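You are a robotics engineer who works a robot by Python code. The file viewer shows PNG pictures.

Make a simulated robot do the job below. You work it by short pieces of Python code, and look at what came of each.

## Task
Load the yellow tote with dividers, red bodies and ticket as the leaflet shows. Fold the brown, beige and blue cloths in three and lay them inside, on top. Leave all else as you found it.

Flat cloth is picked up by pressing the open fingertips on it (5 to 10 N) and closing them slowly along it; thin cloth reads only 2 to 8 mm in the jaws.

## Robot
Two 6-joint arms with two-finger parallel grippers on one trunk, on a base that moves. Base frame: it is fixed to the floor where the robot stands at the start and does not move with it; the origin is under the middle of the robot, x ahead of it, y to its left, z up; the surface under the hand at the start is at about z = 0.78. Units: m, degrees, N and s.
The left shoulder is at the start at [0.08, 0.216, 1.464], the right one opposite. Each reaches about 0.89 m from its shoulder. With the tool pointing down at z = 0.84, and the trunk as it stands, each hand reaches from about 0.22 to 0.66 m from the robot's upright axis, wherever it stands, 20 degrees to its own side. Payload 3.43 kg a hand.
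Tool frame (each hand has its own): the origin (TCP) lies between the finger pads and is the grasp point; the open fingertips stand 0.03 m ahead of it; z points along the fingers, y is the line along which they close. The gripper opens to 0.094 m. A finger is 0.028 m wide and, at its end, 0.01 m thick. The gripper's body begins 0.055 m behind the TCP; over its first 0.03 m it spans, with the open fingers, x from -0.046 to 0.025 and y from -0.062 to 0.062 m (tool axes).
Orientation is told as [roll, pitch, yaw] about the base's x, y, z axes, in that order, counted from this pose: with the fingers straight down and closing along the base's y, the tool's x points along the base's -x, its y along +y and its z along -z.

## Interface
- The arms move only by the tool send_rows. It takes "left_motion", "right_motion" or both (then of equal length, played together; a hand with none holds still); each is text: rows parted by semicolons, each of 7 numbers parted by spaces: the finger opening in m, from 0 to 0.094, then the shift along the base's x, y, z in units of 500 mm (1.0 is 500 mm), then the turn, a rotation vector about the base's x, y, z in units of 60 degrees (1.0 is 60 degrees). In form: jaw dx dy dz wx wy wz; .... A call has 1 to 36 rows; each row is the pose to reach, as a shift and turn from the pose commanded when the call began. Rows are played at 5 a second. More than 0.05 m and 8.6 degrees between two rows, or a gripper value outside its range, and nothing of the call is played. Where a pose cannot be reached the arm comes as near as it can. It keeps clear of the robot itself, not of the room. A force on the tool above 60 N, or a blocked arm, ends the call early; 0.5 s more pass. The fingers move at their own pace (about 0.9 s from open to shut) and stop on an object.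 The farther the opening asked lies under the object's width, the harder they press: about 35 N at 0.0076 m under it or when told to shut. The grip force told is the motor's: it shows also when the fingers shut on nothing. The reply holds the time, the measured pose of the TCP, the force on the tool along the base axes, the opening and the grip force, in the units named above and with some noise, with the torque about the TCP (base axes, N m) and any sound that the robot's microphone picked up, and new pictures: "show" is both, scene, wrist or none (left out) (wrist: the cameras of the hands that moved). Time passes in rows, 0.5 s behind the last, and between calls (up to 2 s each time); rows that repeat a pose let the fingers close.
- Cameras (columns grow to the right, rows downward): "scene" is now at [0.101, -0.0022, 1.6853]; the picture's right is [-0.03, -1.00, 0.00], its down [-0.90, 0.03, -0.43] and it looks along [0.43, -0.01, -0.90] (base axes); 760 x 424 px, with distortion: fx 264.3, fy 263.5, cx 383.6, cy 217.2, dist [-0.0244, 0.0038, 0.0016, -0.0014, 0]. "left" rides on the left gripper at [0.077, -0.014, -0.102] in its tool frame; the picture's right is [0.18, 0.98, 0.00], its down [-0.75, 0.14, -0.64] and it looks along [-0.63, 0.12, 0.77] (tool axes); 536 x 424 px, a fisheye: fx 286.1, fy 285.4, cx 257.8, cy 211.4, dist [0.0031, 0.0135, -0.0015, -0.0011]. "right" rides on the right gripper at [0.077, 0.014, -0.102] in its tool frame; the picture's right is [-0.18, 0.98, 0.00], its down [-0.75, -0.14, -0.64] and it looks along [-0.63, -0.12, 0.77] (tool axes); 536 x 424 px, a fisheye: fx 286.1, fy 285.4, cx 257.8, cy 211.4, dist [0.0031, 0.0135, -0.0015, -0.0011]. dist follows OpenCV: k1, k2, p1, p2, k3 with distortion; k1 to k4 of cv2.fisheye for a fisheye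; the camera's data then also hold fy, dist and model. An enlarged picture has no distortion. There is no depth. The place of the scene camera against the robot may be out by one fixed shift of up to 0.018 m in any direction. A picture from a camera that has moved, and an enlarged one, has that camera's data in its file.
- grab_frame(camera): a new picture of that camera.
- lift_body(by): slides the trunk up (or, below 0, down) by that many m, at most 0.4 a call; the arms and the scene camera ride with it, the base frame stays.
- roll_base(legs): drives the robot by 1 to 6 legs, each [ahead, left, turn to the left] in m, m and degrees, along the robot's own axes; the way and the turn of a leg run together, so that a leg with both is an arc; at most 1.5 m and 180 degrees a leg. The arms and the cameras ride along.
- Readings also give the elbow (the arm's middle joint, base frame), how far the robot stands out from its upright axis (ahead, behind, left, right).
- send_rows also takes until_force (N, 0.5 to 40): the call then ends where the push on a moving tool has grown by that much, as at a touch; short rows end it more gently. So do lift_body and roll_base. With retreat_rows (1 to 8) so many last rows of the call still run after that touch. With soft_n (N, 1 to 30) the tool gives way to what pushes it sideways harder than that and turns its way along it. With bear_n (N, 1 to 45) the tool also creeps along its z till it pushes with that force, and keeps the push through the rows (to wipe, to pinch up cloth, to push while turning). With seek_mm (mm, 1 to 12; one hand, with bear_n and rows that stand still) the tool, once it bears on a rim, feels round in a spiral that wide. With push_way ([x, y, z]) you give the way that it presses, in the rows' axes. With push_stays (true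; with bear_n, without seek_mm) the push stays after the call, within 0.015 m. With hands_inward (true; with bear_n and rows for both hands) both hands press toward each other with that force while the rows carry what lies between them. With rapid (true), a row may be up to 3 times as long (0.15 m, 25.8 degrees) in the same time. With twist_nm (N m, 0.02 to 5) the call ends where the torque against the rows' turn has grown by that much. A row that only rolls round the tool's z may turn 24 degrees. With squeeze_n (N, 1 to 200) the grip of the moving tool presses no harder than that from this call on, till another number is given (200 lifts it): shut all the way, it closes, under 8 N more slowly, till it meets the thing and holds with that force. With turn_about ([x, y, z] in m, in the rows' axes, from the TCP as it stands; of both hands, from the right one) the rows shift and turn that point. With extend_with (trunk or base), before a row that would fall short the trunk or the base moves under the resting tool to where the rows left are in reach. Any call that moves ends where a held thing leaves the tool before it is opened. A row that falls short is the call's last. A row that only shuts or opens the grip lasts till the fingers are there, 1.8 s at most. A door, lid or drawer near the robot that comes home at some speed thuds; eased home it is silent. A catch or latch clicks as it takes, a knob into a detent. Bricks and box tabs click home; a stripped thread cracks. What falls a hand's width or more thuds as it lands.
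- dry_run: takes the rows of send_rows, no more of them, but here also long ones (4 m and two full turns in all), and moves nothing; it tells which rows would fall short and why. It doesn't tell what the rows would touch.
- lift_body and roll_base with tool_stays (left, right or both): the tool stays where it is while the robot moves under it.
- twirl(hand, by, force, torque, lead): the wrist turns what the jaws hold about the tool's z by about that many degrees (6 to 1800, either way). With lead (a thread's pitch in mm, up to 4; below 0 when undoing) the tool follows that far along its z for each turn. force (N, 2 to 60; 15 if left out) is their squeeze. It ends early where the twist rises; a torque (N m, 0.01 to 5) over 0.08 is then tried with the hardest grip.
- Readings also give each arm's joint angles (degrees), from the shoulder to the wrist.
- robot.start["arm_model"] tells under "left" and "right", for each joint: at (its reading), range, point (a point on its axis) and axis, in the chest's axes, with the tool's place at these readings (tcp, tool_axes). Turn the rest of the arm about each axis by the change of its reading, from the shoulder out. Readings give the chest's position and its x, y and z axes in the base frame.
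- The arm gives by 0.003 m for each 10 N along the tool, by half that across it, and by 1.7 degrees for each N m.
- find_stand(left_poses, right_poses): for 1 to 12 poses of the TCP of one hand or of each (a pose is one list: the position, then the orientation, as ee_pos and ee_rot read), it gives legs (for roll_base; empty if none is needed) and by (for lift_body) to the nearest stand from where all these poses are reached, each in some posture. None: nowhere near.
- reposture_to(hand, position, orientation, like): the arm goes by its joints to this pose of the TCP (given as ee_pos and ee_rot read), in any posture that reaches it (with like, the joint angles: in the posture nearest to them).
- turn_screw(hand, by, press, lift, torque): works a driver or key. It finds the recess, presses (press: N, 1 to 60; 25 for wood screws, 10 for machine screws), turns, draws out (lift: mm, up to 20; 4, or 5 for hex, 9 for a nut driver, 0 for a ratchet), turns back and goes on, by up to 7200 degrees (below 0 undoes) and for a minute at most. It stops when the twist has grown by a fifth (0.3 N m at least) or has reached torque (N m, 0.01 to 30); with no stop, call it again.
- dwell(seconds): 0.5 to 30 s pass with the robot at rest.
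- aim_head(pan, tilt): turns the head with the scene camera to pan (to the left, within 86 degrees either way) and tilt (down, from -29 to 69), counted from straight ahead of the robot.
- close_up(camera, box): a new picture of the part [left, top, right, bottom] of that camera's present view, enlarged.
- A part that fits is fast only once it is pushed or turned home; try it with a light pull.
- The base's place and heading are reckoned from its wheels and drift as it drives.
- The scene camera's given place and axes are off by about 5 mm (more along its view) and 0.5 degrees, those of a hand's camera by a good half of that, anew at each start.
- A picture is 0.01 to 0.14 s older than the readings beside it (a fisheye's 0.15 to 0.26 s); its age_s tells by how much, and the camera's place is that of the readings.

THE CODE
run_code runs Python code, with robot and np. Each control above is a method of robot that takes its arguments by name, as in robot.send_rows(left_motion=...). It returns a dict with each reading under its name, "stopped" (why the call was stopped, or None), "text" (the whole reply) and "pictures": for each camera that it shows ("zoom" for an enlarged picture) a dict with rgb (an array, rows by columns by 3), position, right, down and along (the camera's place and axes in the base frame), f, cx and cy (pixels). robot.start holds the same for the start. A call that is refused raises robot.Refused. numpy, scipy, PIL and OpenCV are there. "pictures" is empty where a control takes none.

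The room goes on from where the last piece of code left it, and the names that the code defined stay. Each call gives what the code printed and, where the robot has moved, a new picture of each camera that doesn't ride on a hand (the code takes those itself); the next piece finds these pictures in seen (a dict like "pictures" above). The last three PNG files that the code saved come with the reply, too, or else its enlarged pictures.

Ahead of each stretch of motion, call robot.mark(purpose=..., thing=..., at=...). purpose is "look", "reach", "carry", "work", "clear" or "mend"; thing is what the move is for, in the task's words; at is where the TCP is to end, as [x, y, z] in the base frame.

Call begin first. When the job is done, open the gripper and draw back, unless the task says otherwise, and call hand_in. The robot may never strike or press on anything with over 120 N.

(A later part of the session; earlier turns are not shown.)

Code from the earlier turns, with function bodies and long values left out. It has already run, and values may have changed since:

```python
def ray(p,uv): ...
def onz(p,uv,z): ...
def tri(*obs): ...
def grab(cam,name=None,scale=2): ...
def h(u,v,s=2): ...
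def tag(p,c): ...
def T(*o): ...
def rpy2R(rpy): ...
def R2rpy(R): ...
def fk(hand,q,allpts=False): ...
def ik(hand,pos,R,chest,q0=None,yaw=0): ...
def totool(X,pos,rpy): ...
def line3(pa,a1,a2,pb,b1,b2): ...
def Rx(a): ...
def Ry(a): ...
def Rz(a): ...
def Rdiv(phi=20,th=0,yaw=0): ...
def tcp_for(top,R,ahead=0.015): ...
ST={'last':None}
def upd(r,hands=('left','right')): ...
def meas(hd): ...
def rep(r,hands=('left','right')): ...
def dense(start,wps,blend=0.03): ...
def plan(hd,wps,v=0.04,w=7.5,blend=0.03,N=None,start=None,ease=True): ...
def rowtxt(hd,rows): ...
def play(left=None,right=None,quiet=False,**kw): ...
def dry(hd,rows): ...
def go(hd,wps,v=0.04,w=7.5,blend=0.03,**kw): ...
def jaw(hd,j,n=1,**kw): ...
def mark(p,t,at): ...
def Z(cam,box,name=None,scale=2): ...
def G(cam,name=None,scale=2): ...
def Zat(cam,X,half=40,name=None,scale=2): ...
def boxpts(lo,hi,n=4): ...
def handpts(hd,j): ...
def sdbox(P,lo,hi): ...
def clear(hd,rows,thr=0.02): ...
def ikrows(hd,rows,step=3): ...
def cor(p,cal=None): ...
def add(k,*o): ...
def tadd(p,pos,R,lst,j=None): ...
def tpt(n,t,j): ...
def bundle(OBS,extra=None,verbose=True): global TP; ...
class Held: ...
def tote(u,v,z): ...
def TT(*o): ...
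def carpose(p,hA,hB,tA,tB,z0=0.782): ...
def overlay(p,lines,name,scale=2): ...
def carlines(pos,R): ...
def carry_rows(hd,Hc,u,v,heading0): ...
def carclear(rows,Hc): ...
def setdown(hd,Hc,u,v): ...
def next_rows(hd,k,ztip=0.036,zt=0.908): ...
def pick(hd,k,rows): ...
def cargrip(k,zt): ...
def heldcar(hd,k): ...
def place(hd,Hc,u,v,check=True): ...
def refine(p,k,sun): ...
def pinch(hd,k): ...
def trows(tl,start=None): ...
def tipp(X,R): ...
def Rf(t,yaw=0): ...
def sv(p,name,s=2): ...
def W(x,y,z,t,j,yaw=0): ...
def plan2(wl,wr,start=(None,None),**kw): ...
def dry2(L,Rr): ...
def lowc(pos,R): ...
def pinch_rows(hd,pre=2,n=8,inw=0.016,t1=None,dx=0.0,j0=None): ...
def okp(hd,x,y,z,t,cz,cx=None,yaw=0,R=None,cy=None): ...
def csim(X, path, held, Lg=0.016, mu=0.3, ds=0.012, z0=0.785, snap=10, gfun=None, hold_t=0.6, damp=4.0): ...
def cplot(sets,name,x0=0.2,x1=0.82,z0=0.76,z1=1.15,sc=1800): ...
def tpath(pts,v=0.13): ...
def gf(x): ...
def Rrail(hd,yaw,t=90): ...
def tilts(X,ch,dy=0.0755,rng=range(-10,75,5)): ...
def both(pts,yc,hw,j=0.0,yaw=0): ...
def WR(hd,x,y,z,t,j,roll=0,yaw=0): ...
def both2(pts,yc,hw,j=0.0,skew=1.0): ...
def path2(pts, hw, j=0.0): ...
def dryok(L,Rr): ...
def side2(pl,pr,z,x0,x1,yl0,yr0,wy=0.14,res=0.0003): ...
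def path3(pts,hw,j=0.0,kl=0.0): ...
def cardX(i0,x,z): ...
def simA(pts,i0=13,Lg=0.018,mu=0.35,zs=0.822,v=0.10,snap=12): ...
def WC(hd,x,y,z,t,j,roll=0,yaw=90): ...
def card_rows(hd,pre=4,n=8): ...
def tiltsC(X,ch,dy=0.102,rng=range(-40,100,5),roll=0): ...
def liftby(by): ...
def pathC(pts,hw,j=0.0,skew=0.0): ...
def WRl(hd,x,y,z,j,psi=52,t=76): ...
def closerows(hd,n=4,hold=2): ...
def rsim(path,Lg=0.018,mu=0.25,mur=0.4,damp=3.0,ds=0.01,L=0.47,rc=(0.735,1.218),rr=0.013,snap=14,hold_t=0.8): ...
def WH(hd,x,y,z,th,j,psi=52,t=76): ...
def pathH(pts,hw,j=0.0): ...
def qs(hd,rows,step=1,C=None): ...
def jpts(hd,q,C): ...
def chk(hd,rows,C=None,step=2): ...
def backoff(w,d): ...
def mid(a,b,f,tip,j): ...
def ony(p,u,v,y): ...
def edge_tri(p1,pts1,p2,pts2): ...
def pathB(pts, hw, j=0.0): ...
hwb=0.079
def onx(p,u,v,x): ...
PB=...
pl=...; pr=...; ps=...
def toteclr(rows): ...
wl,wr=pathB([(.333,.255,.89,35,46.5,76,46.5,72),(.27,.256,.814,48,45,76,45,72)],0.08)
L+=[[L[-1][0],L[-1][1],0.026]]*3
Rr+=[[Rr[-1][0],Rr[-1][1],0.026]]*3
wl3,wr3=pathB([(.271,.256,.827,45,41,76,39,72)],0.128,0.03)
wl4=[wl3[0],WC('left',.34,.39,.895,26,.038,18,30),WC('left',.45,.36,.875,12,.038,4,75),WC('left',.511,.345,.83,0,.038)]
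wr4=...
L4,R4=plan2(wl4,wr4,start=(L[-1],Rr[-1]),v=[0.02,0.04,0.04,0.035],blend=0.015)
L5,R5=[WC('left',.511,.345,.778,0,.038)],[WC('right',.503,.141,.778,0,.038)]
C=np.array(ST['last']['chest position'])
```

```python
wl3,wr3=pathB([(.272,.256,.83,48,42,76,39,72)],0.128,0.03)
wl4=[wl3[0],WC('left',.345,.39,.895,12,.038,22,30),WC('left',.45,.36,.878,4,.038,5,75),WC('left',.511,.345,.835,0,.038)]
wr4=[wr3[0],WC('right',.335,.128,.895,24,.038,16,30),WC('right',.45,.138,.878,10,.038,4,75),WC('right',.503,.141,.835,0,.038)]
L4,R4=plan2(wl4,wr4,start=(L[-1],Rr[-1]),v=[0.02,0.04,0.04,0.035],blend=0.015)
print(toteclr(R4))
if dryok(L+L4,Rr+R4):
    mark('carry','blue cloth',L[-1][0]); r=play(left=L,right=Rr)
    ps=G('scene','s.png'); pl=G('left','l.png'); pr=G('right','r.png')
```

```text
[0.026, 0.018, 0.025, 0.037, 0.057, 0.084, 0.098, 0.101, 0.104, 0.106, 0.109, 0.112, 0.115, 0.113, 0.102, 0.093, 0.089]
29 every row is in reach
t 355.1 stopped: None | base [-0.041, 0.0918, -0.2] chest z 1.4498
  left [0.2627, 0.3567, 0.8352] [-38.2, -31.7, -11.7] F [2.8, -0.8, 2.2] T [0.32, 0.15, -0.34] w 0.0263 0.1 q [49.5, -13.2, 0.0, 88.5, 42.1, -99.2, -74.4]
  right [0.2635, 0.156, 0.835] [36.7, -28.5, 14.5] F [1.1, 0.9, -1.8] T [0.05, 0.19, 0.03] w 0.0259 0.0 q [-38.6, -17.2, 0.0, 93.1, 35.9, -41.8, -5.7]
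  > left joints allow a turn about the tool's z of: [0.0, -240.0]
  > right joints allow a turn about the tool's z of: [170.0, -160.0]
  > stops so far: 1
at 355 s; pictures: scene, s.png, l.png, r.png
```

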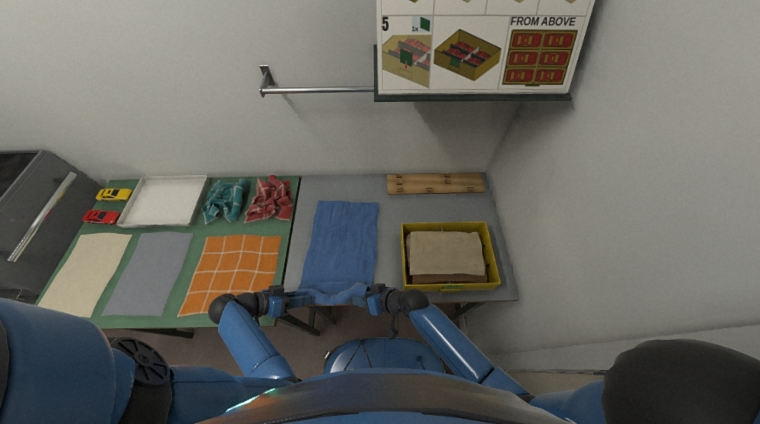

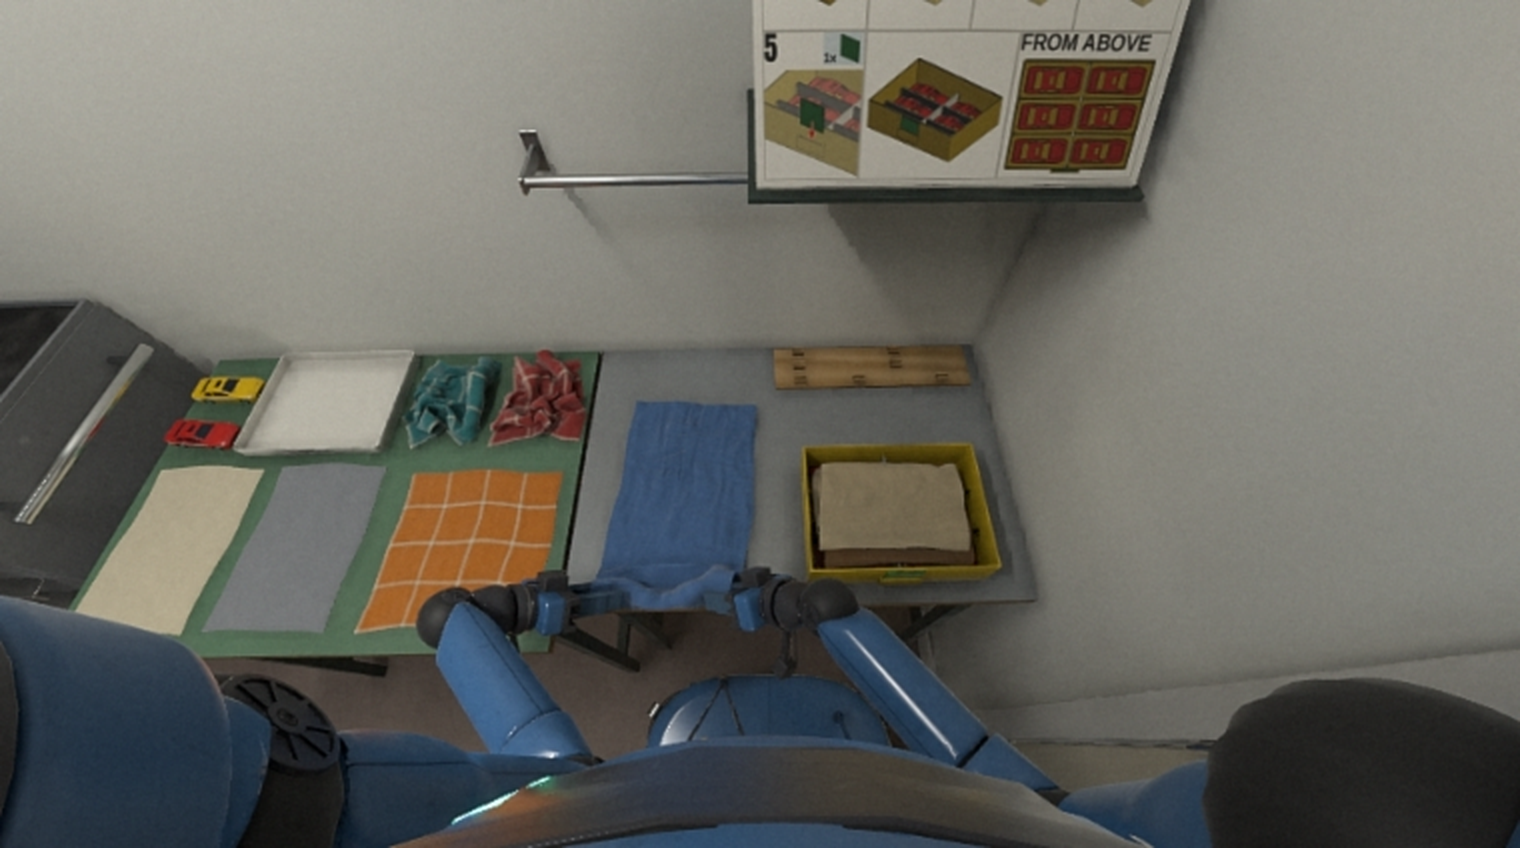

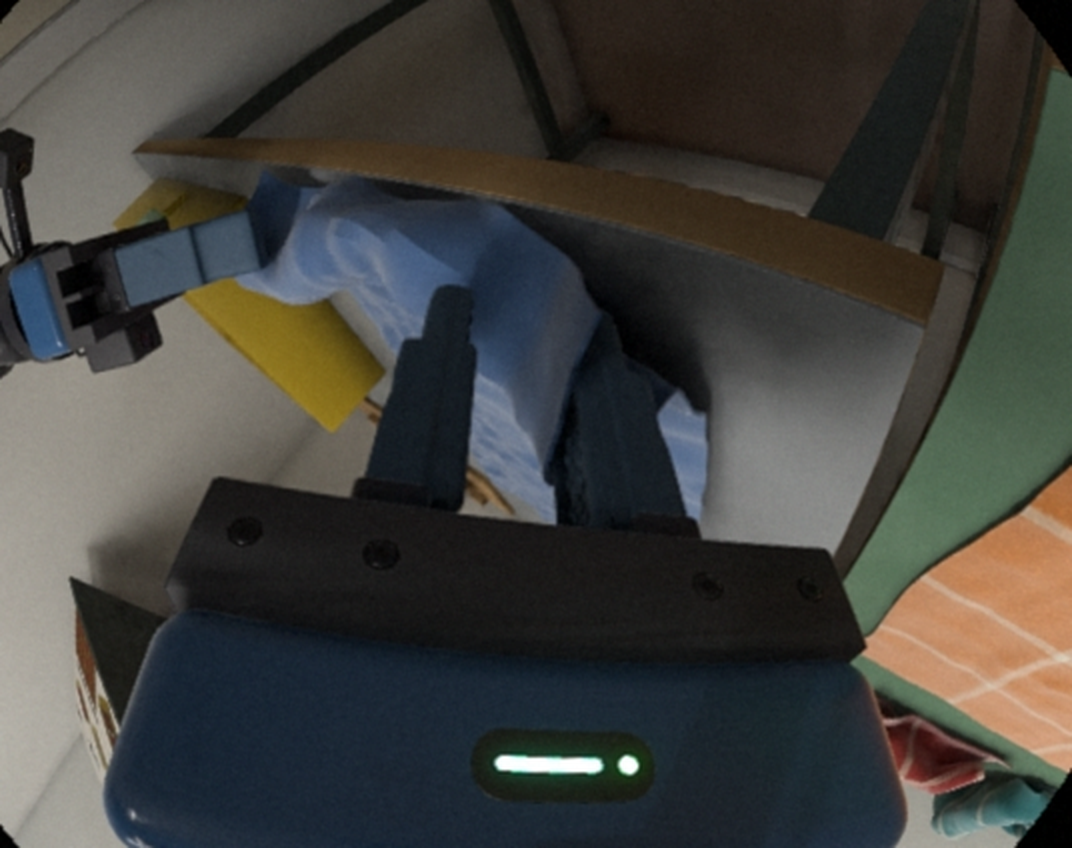

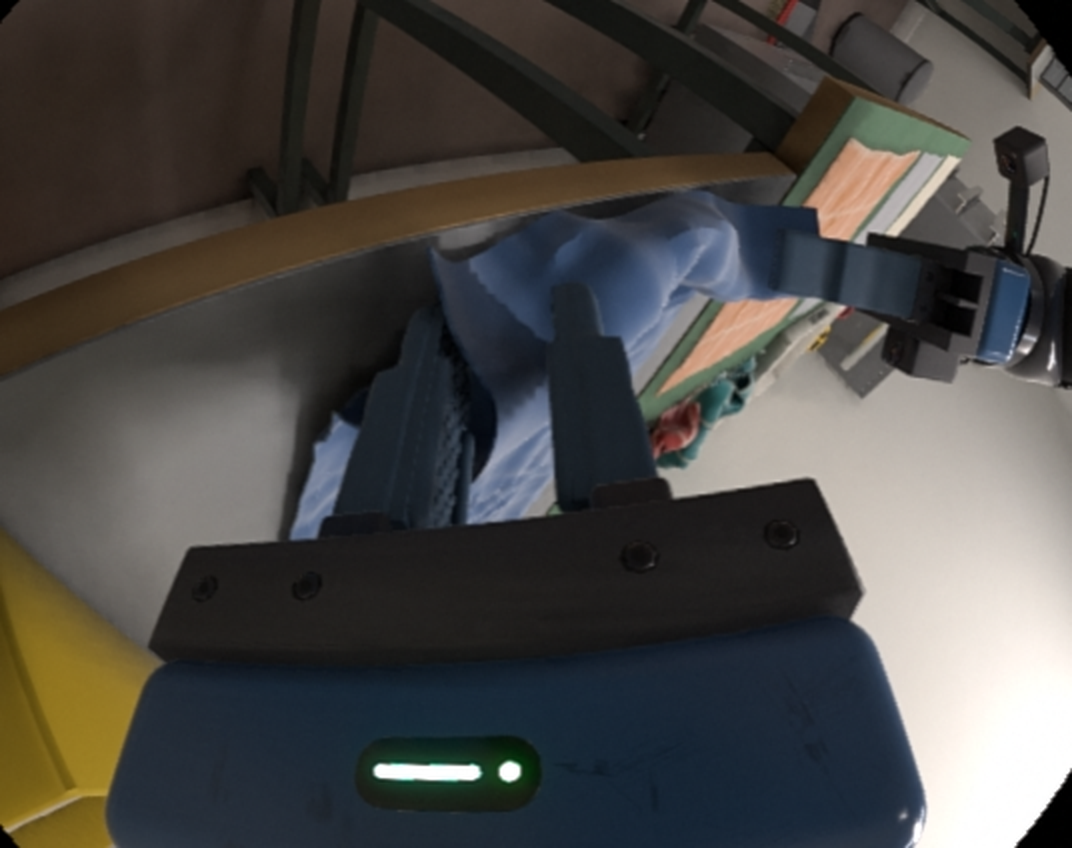

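```python
def toteclr2(rows):
    E=np.array([[x,.038,.859] for x in np.linspace(.296,.523,60)]+[[.297,y,.859] for y in np.linspace(.038,-.1,30)]+[[.296,.038,z] for z in np.linspace(.78,.859,10)]);o=[]
    for p,R,j in rows:
        Q=(E-p)@R;d=np.maximum(np.maximum([-.046,-.062,-.14]-Q,Q-[.03,.062,-.055]),0);o.append(round(float(np.linalg.norm(d,axis=1).min()),3))
    return o
L4,R4=plan2(wl4,wr4,v=[0.02,0.04,0.04,0.035],blend=0.015)
cl=toteclr2(R4);print(cl)
if min(cl)>0.008 and dryok(L4,R4):
    mark('reach','blue cloth',L4[-1][0]); r=play(left=L4,right=R4)
    ps=G('scene','s.png'); pl=G('left','l.png'); pr=G('right','r.png')
```

```text
[0.021, 0.013, 0.018, 0.036, 0.056, 0.082, 0.095, 0.099, 0.102, 0.105, 0.109, 0.112, 0.116, 0.113, 0.103, 0.097, 0.095]
17 every row is in reach
t 359.2 stopped: None | base [-0.0411, 0.0918, -0.2] chest z 1.4498
  left [0.5115, 0.3444, 0.8663] [-0.1, -0.1, -90.4] F [0.9, -0.4, 1.5] T [0.12, 0.18, -0.12] w 0.0373 0.0 q [4.8, 19.5, 0.0, 68.2, 0.1, -87.9, -94.9]
  right [0.5026, 0.1407, 0.865] [0.2, -0.1, 90.0] F [-0.2, -1.7, 0.5] T [0.17, 0.01, -0.14] w 0.0371 0.1 q [-29.9, 33.1, 0.0, 45.9, 0.2, -79.2, -60.4]
  > left joints allow a turn about the tool's z of: [70.0, -260.0]
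  > right joints allow a turn about the tool's z of: [230.0, -110.0]
  > stops so far: 1
at 359 s; pictures: scene, s.png, l.png, r.png
```

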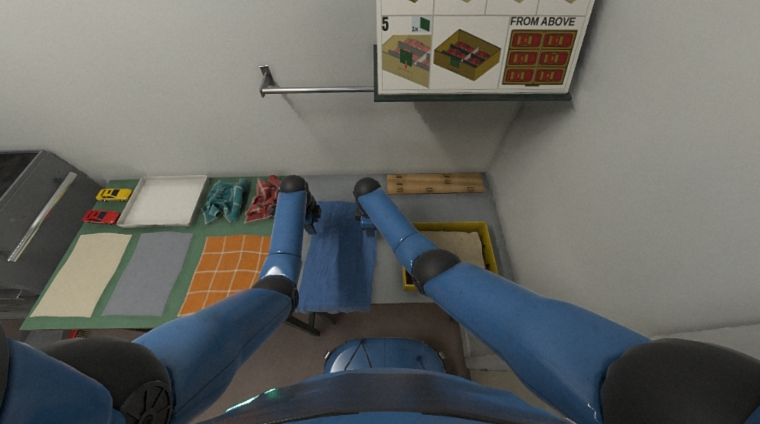

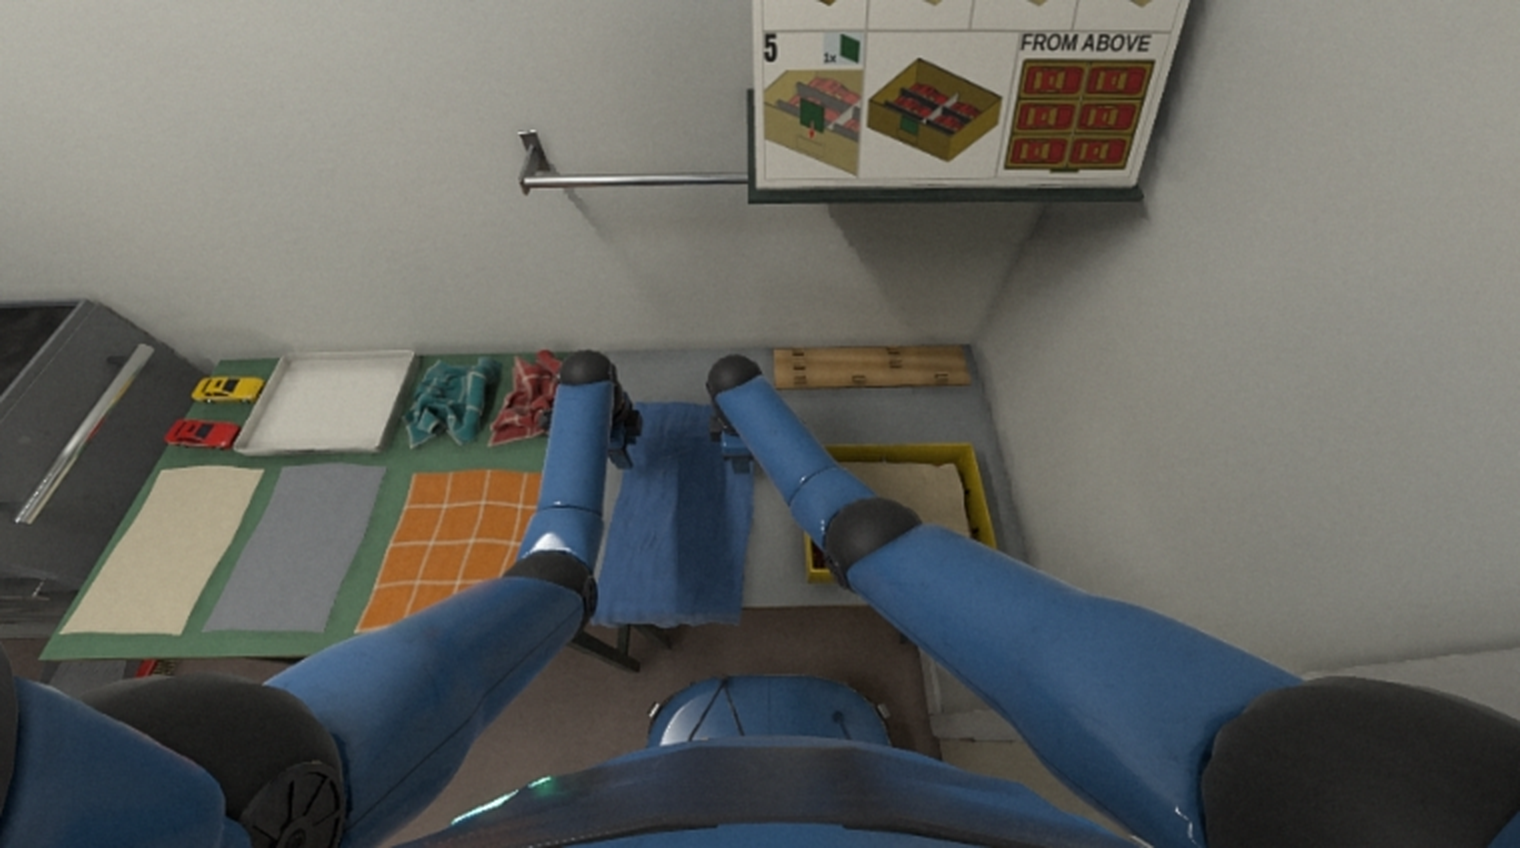

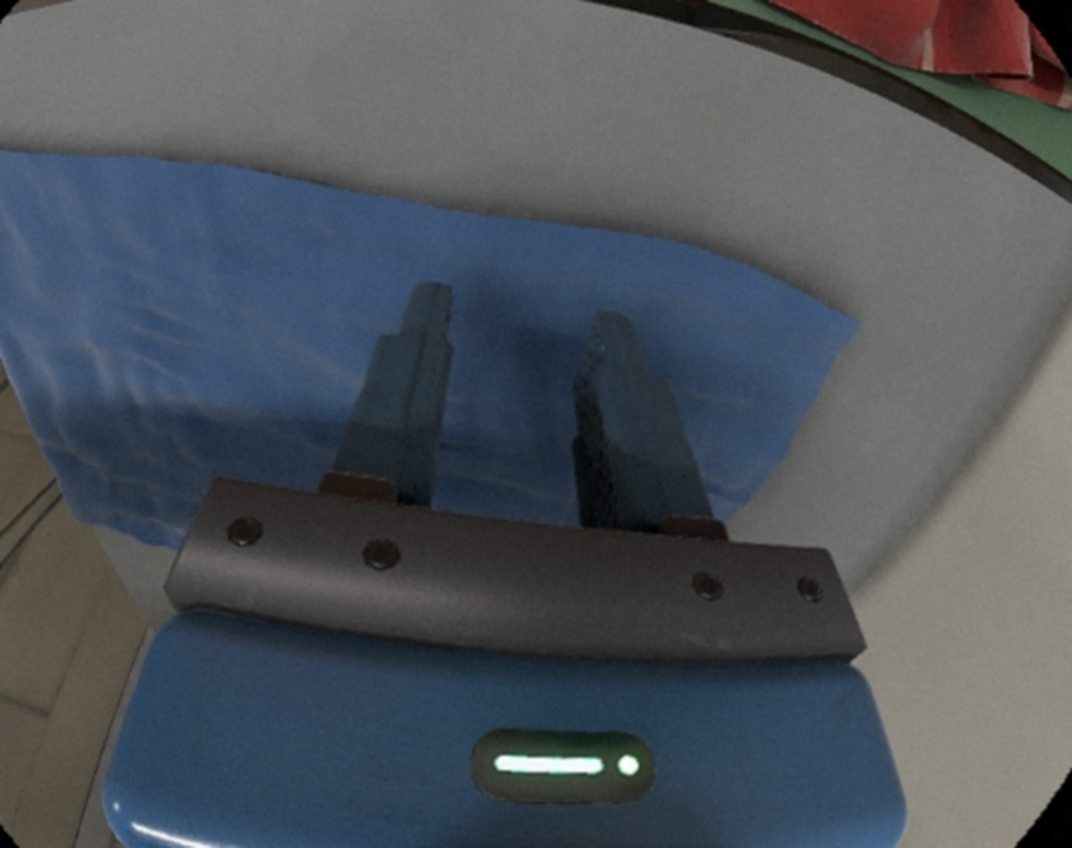

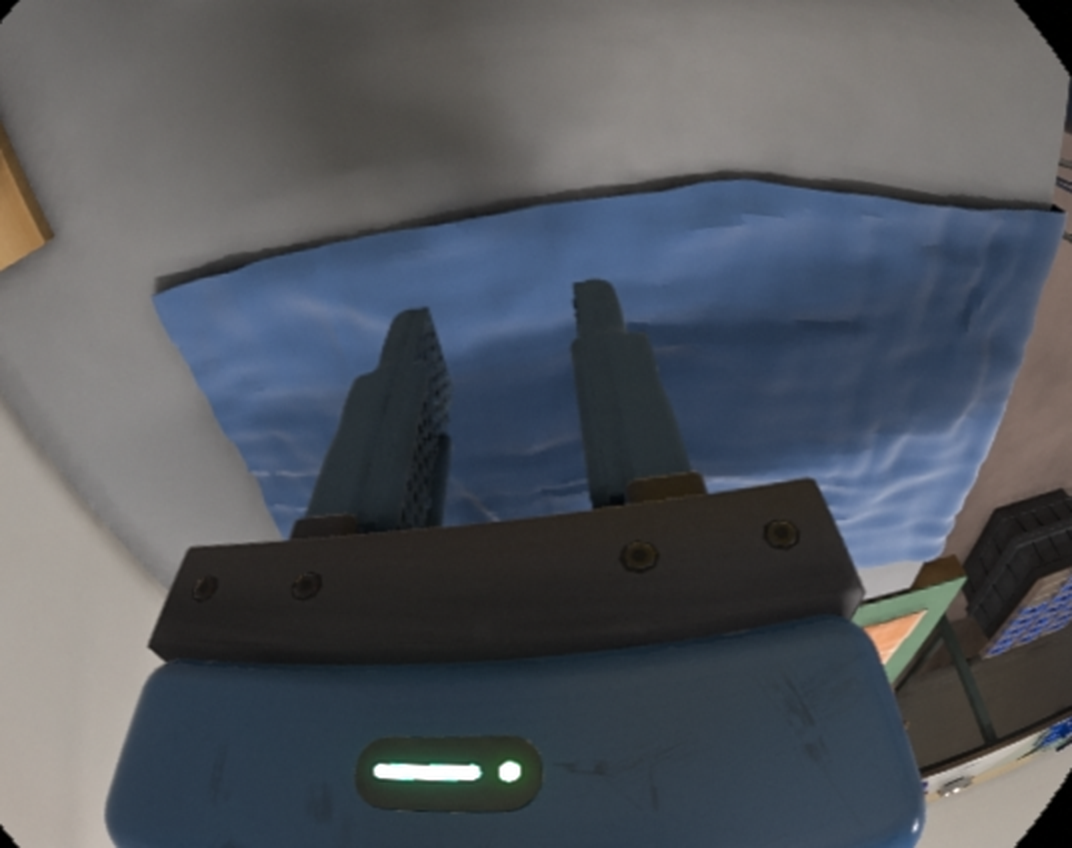

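```python
pl=G('left');pr=G('right')
for uv in ((859,322),(680,241),(600,229),(520,219),(440,208),(230,167)): print('L',onz(cor(pl),h(*uv),0.785).round(4))
for uv in ((154,297),(270,261),(440,224),(520,209),(600,198),(740,180)): print('R',onz(cor(pr),h(*uv),0.785).round(4))
a=Z('scene',[290,190,400,320],'a.png')
```

```text
L [0.6549 0.3532 0.785 ]
L [0.5656 0.3663 0.785 ]
L [0.5364 0.3642 0.785 ]
L [0.5087 0.3625 0.785 ]
L [0.4813 0.362  0.785 ]
L [0.4046 0.3701 0.785 ]
R [0.646  0.1211 0.785 ]
R [0.588  0.1212 0.785 ]
R [0.5229 0.1228 0.785 ]
R [0.4954 0.1228 0.785 ]
R [0.4685 0.1233 0.785 ]
R [0.4194 0.1222 0.785 ]
at 359 s; pictures: a.png
```

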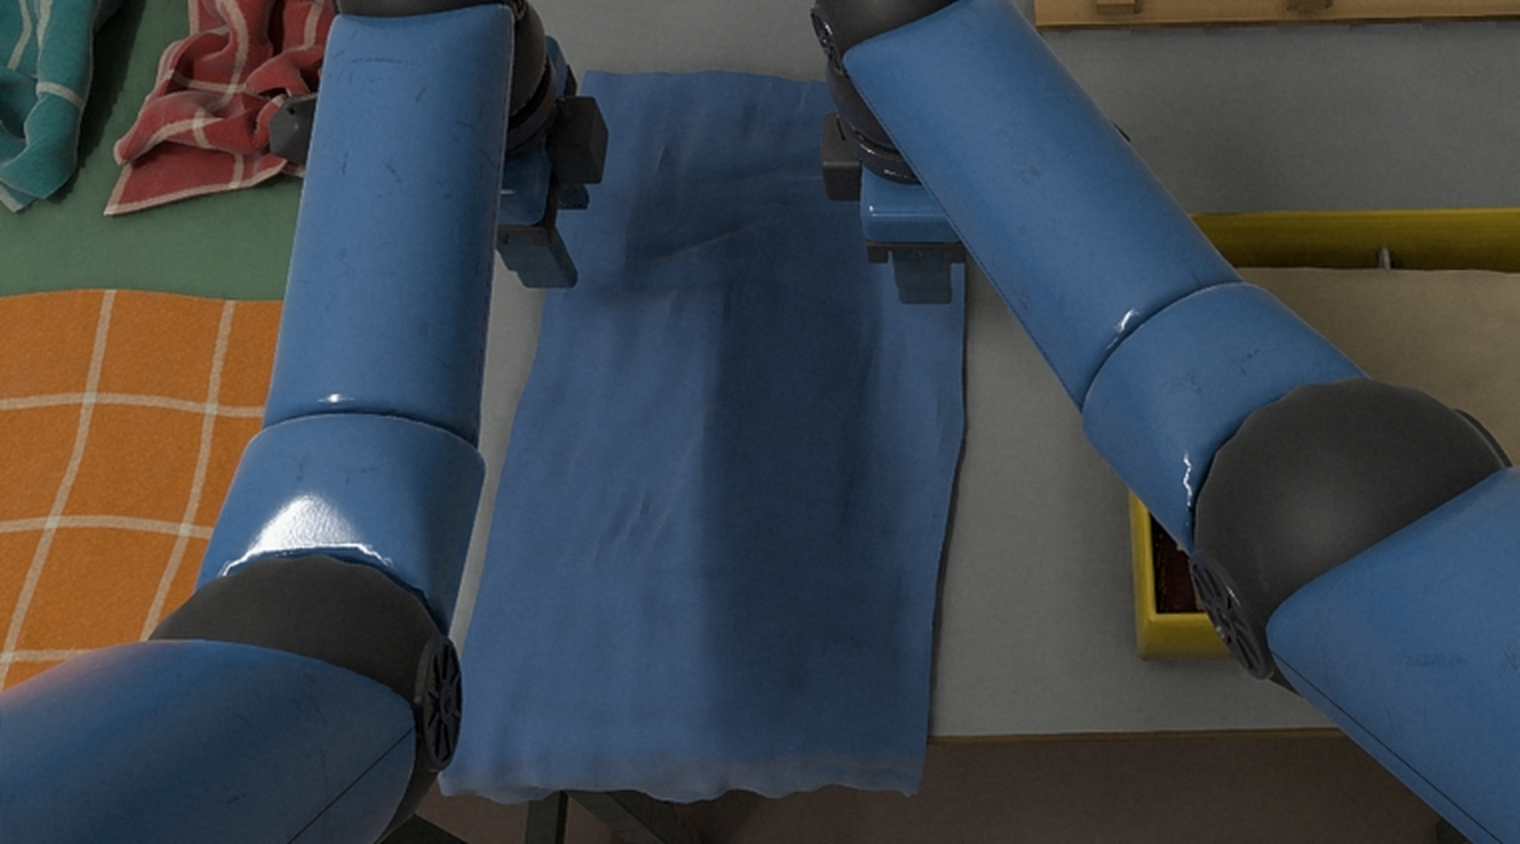

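```python
mark('reach','blue cloth',[.503,.3455,.818])
liftby(-0.03)
L,Rr=plan2([WC('left',.503,.3455,.795,0,.038),WC('left',.503,.3455,.788,0,.038)],[WC('right',.4945,.140,.795,0,.038),WC('right',.4945,.140,.788,0,.038)],v=0.012,blend=0.005)
r=play(left=L,right=Rr,quiet=True)
print(r['stopped'],r['left_force'],r['right_force'],r['left_ee_pos'],r['right_ee_pos'])
r=play(left=card_rows('left'),right=card_rows('right'),bear_n=8,push_way=[0,0,-1],squeeze_n=30)
pl=G('left','l.png'); pr=G('right','r.png')
```

```text
None [1.7, -1.2, 1.2] [-0.8, -3.7, -0.4] [0.5038, 0.3447, 0.8187] [0.4945, 0.1403, 0.8182]
t 366.8 stopped: None | base [-0.041, 0.0919, -0.2] chest z 1.4201
  left [0.5039, 0.3444, 0.8116] [0.1, 0.0, -90.4] F [-0.2, 0.4, 6.9] T [0.02, -0.06, -0.06] w 0.0023 35.0 q [4.8, 19.1, 0.0, 64.2, 0.0, -83.2, -94.9]
  right [0.4956, 0.1412, 0.8116] [0.2, -0.3, 89.9] F [-2.4, -2.9, 8.8] T [0.18, -0.16, 0.01] w 0.0022 29.9 q [-30.2, 34.3, 0.0, 39.3, 0.4, -73.7, -60.1]
  > left joints allow a turn about the tool's z of: [70.0, -260.0]
  > right joints allow a turn about the tool's z of: [230.0, -110.0]
  > stops so far: 1
at 367 s; pictures: scene, l.png, r.png
```

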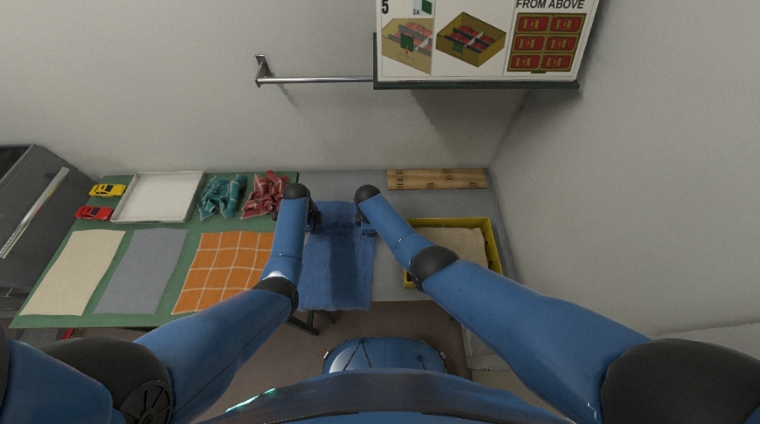

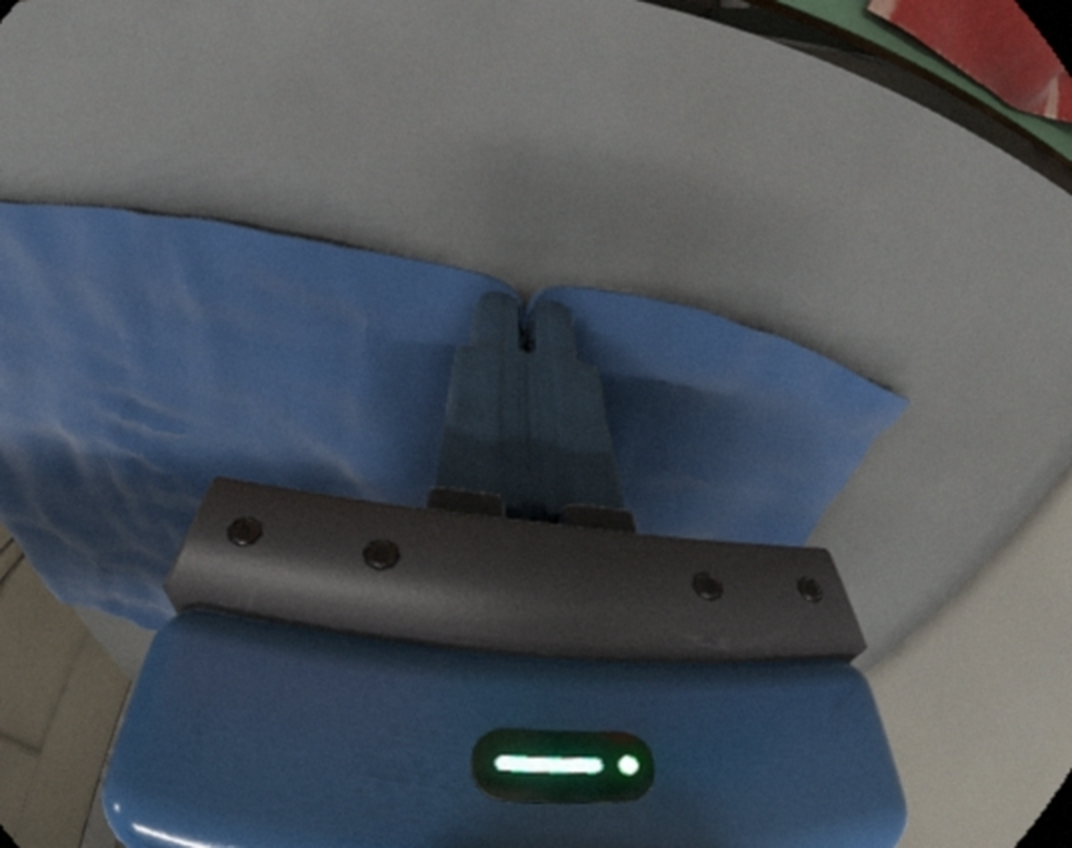

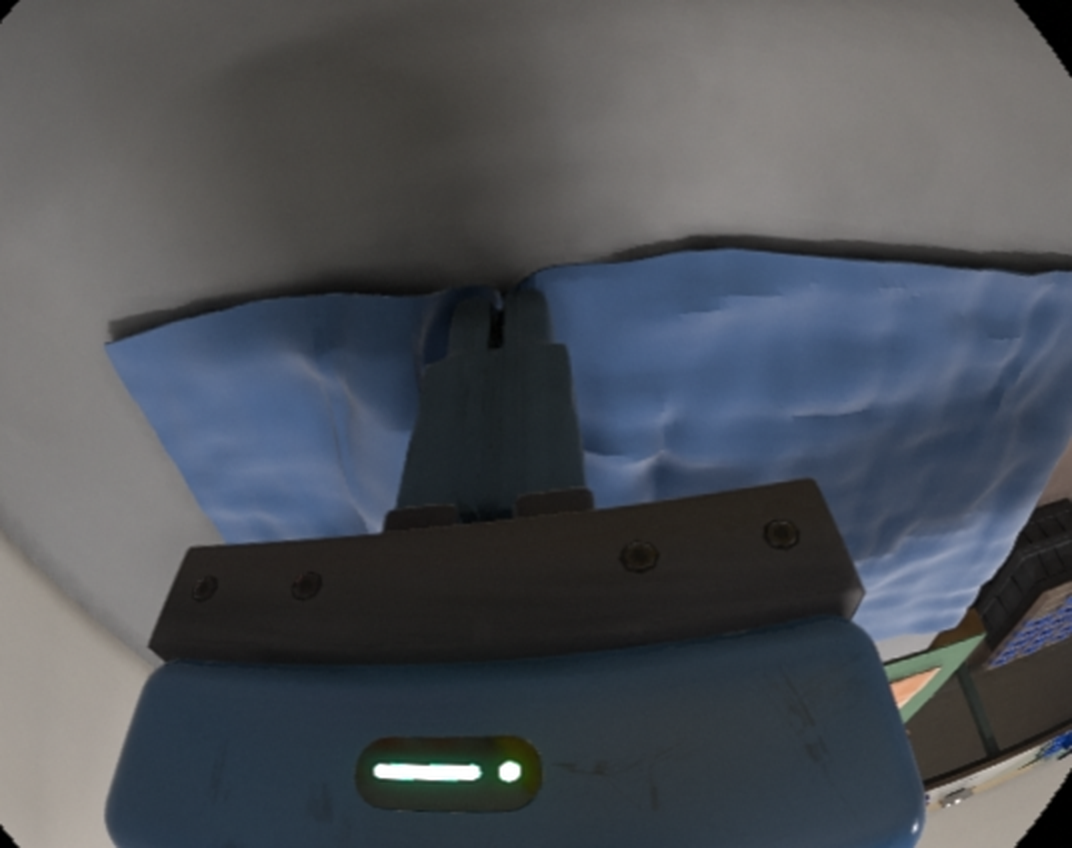

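```python
b=Z('right',[190,120,300,220],'b0.png')
mark('carry','blue cloth',[.49,-.016,1.22])
r=liftby(0.03);rep(r)
pl=G('left'); pr=G('right','r.png')
b=Z('right',[180,100,320,220],'b.png')
```

```text
t 367.9 stopped: None | base [-0.0411, 0.0918, -0.2] chest z 1.4498
  left [0.5043, 0.3448, 0.8373] [0.0, -0.2, -90.4] F [0.4, -1.9, 0.2] T [0.06, -0.05, -0.27] w 0.0023 34.3 q [4.9, 19.1, 0.0, 63.6, 0.2, -82.8, -95.0]
  right [0.4948, 0.1404, 0.8364] [0.4, -0.4, 89.9] F [0.1, -0.6, -2.9] T [0.27, -0.05, -0.07] w 0.002 30.5 q [-30.2, 34.1, 0.0, 38.8, 0.6, -73.1, -60.2]
  > stops so far: 1
at 368 s; pictures: scene, b0.png, r.png, b.png
```

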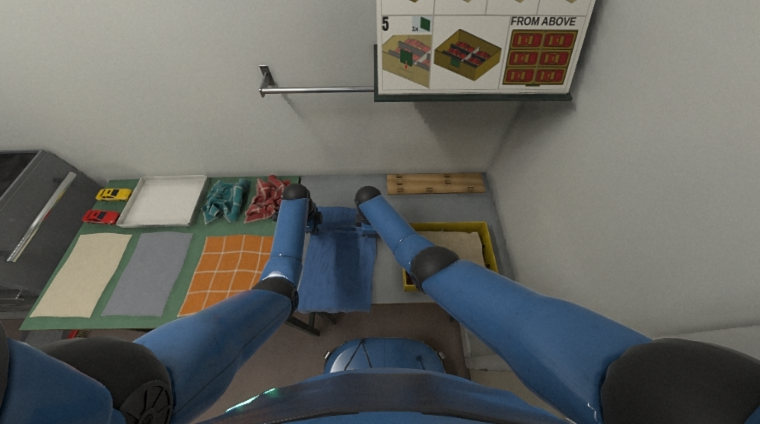

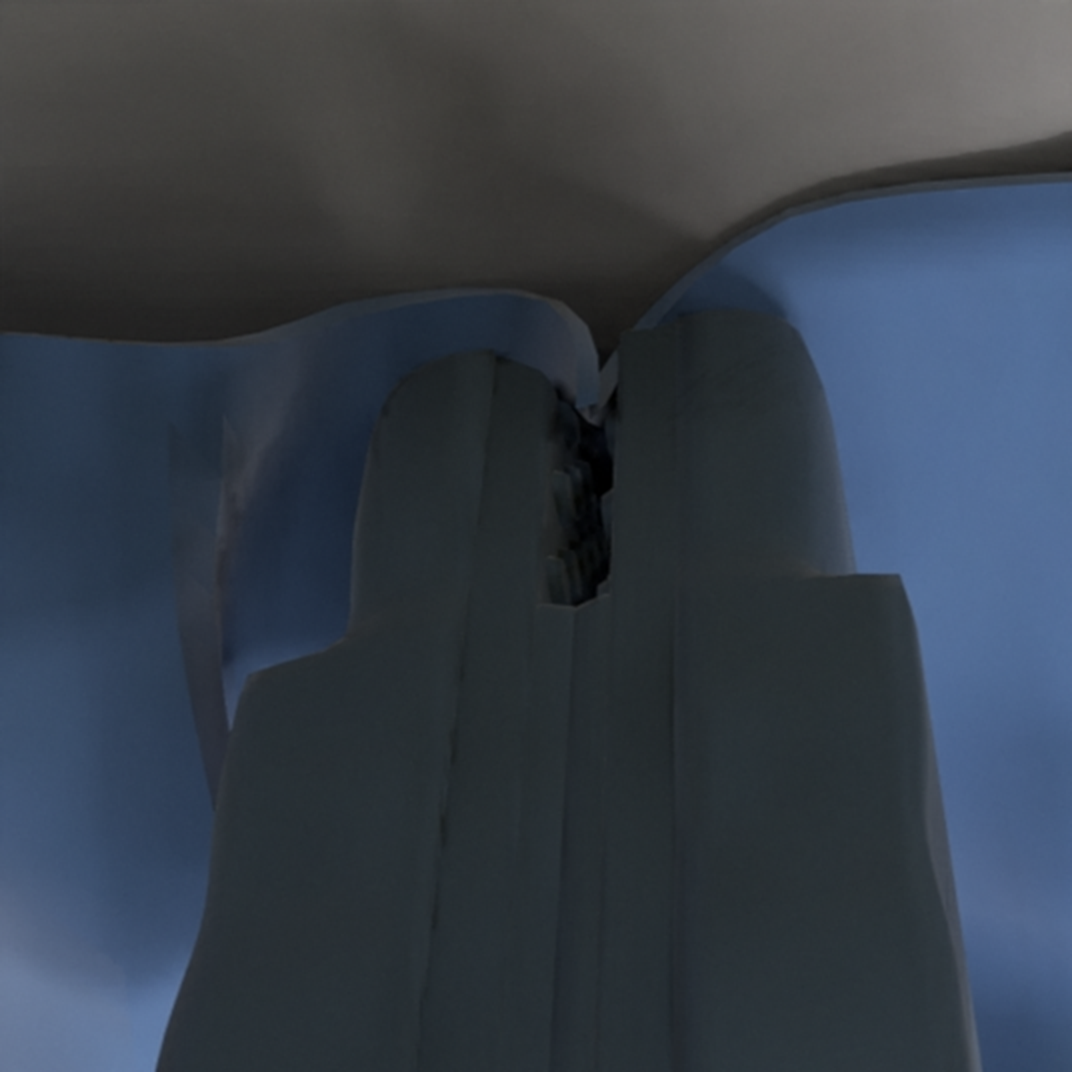

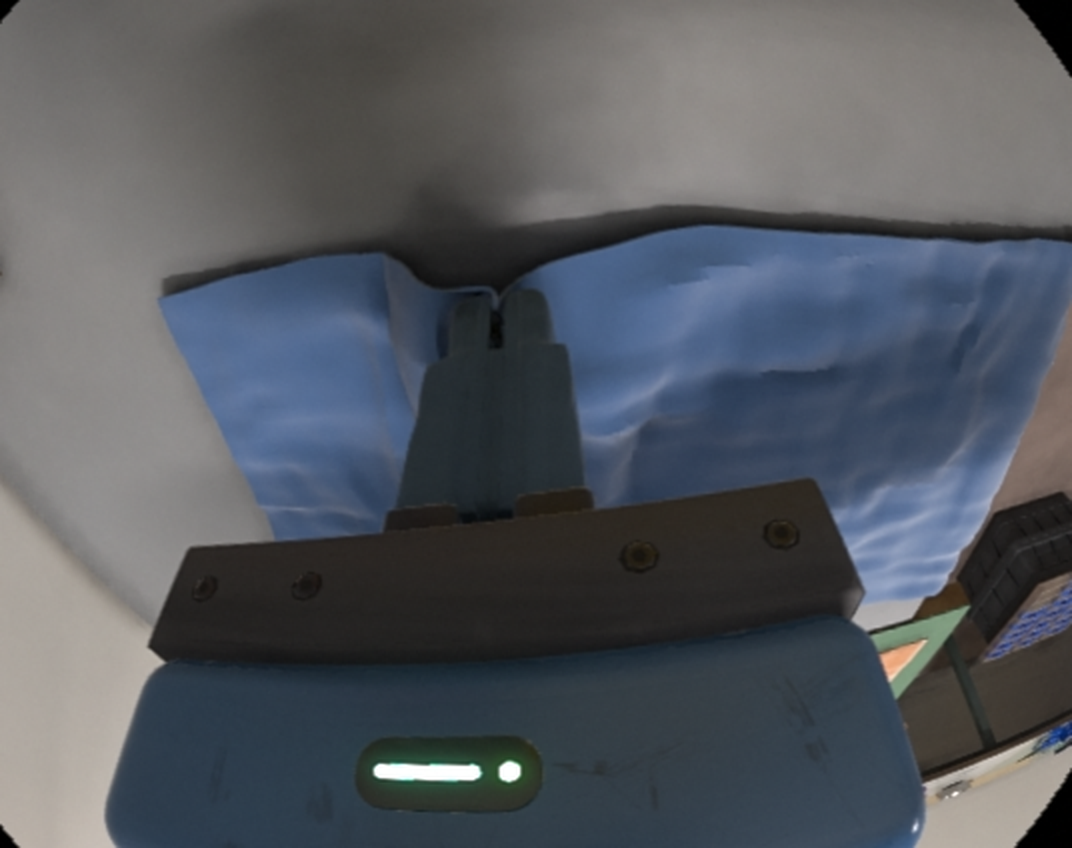

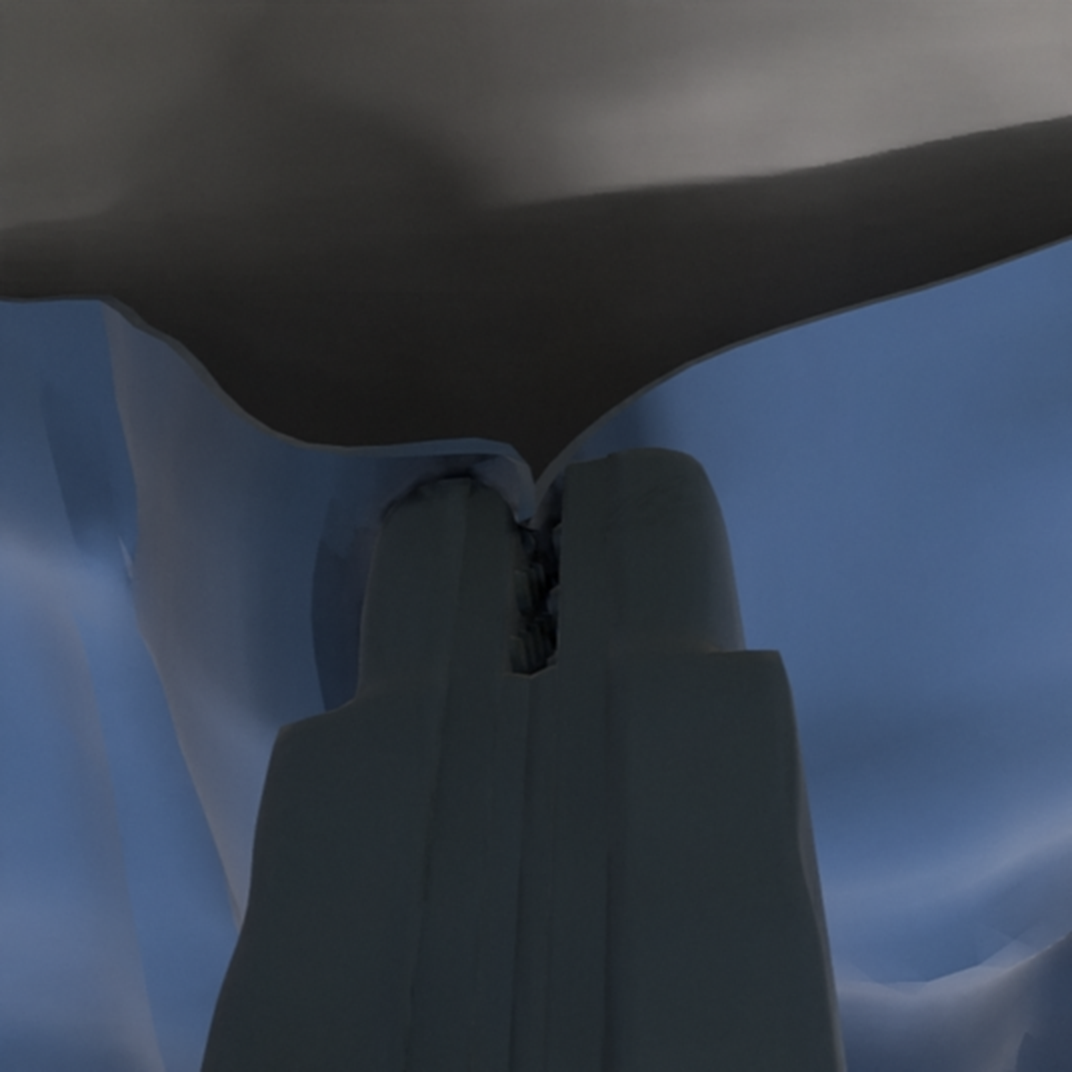

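```python
yc=-0.116;hw=0.1015;yb=0.2427
wl,wr=pathC([(.497,yb,.98,14),(.50,yb-.003,1.15,35),(.503,.12,1.207,43),(.503,yc,1.203,43)],hw)
L,Rr=plan2(wl,wr,v=[0.032,0.035,0.032,0.028])
if dryok(L,Rr):
    r=play(left=L,right=Rr)
    ps=G('scene','s.png'); pl=G('left','l.png'); pr=G('right','r.png')
```

```text
24 every row is in reach
t 373.2 stopped: None | base [-0.041, 0.0918, -0.2] chest z 1.4498
  left [0.4827, -0.0141, 1.2214] [42.5, -0.4, -89.8] F [3.2, -3.2, 0.9] T [0.14, 0.5, 0.02] w 0.0023 34.8 q [-46.4, 29.3, 0.0, 111.0, -30.5, -105.7, -60.6]
  right [0.4821, -0.2185, 1.2206] [-42.8, 0.2, 89.8] F [-2.1, 3.5, -2.6] T [-0.18, -0.48, -0.17] w 0.002 30.2 q [16.9, 15.5, 0.0, 135.8, 12.0, -109.4, -98.8]
  > left joints allow a turn about the tool's z of: [110.0, -230.0]
  > right joints allow a turn about the tool's z of: [270.0, -70.0]
  > stops so far: 1
at 374 s; pictures: scene, s.png, l.png, r.png
```

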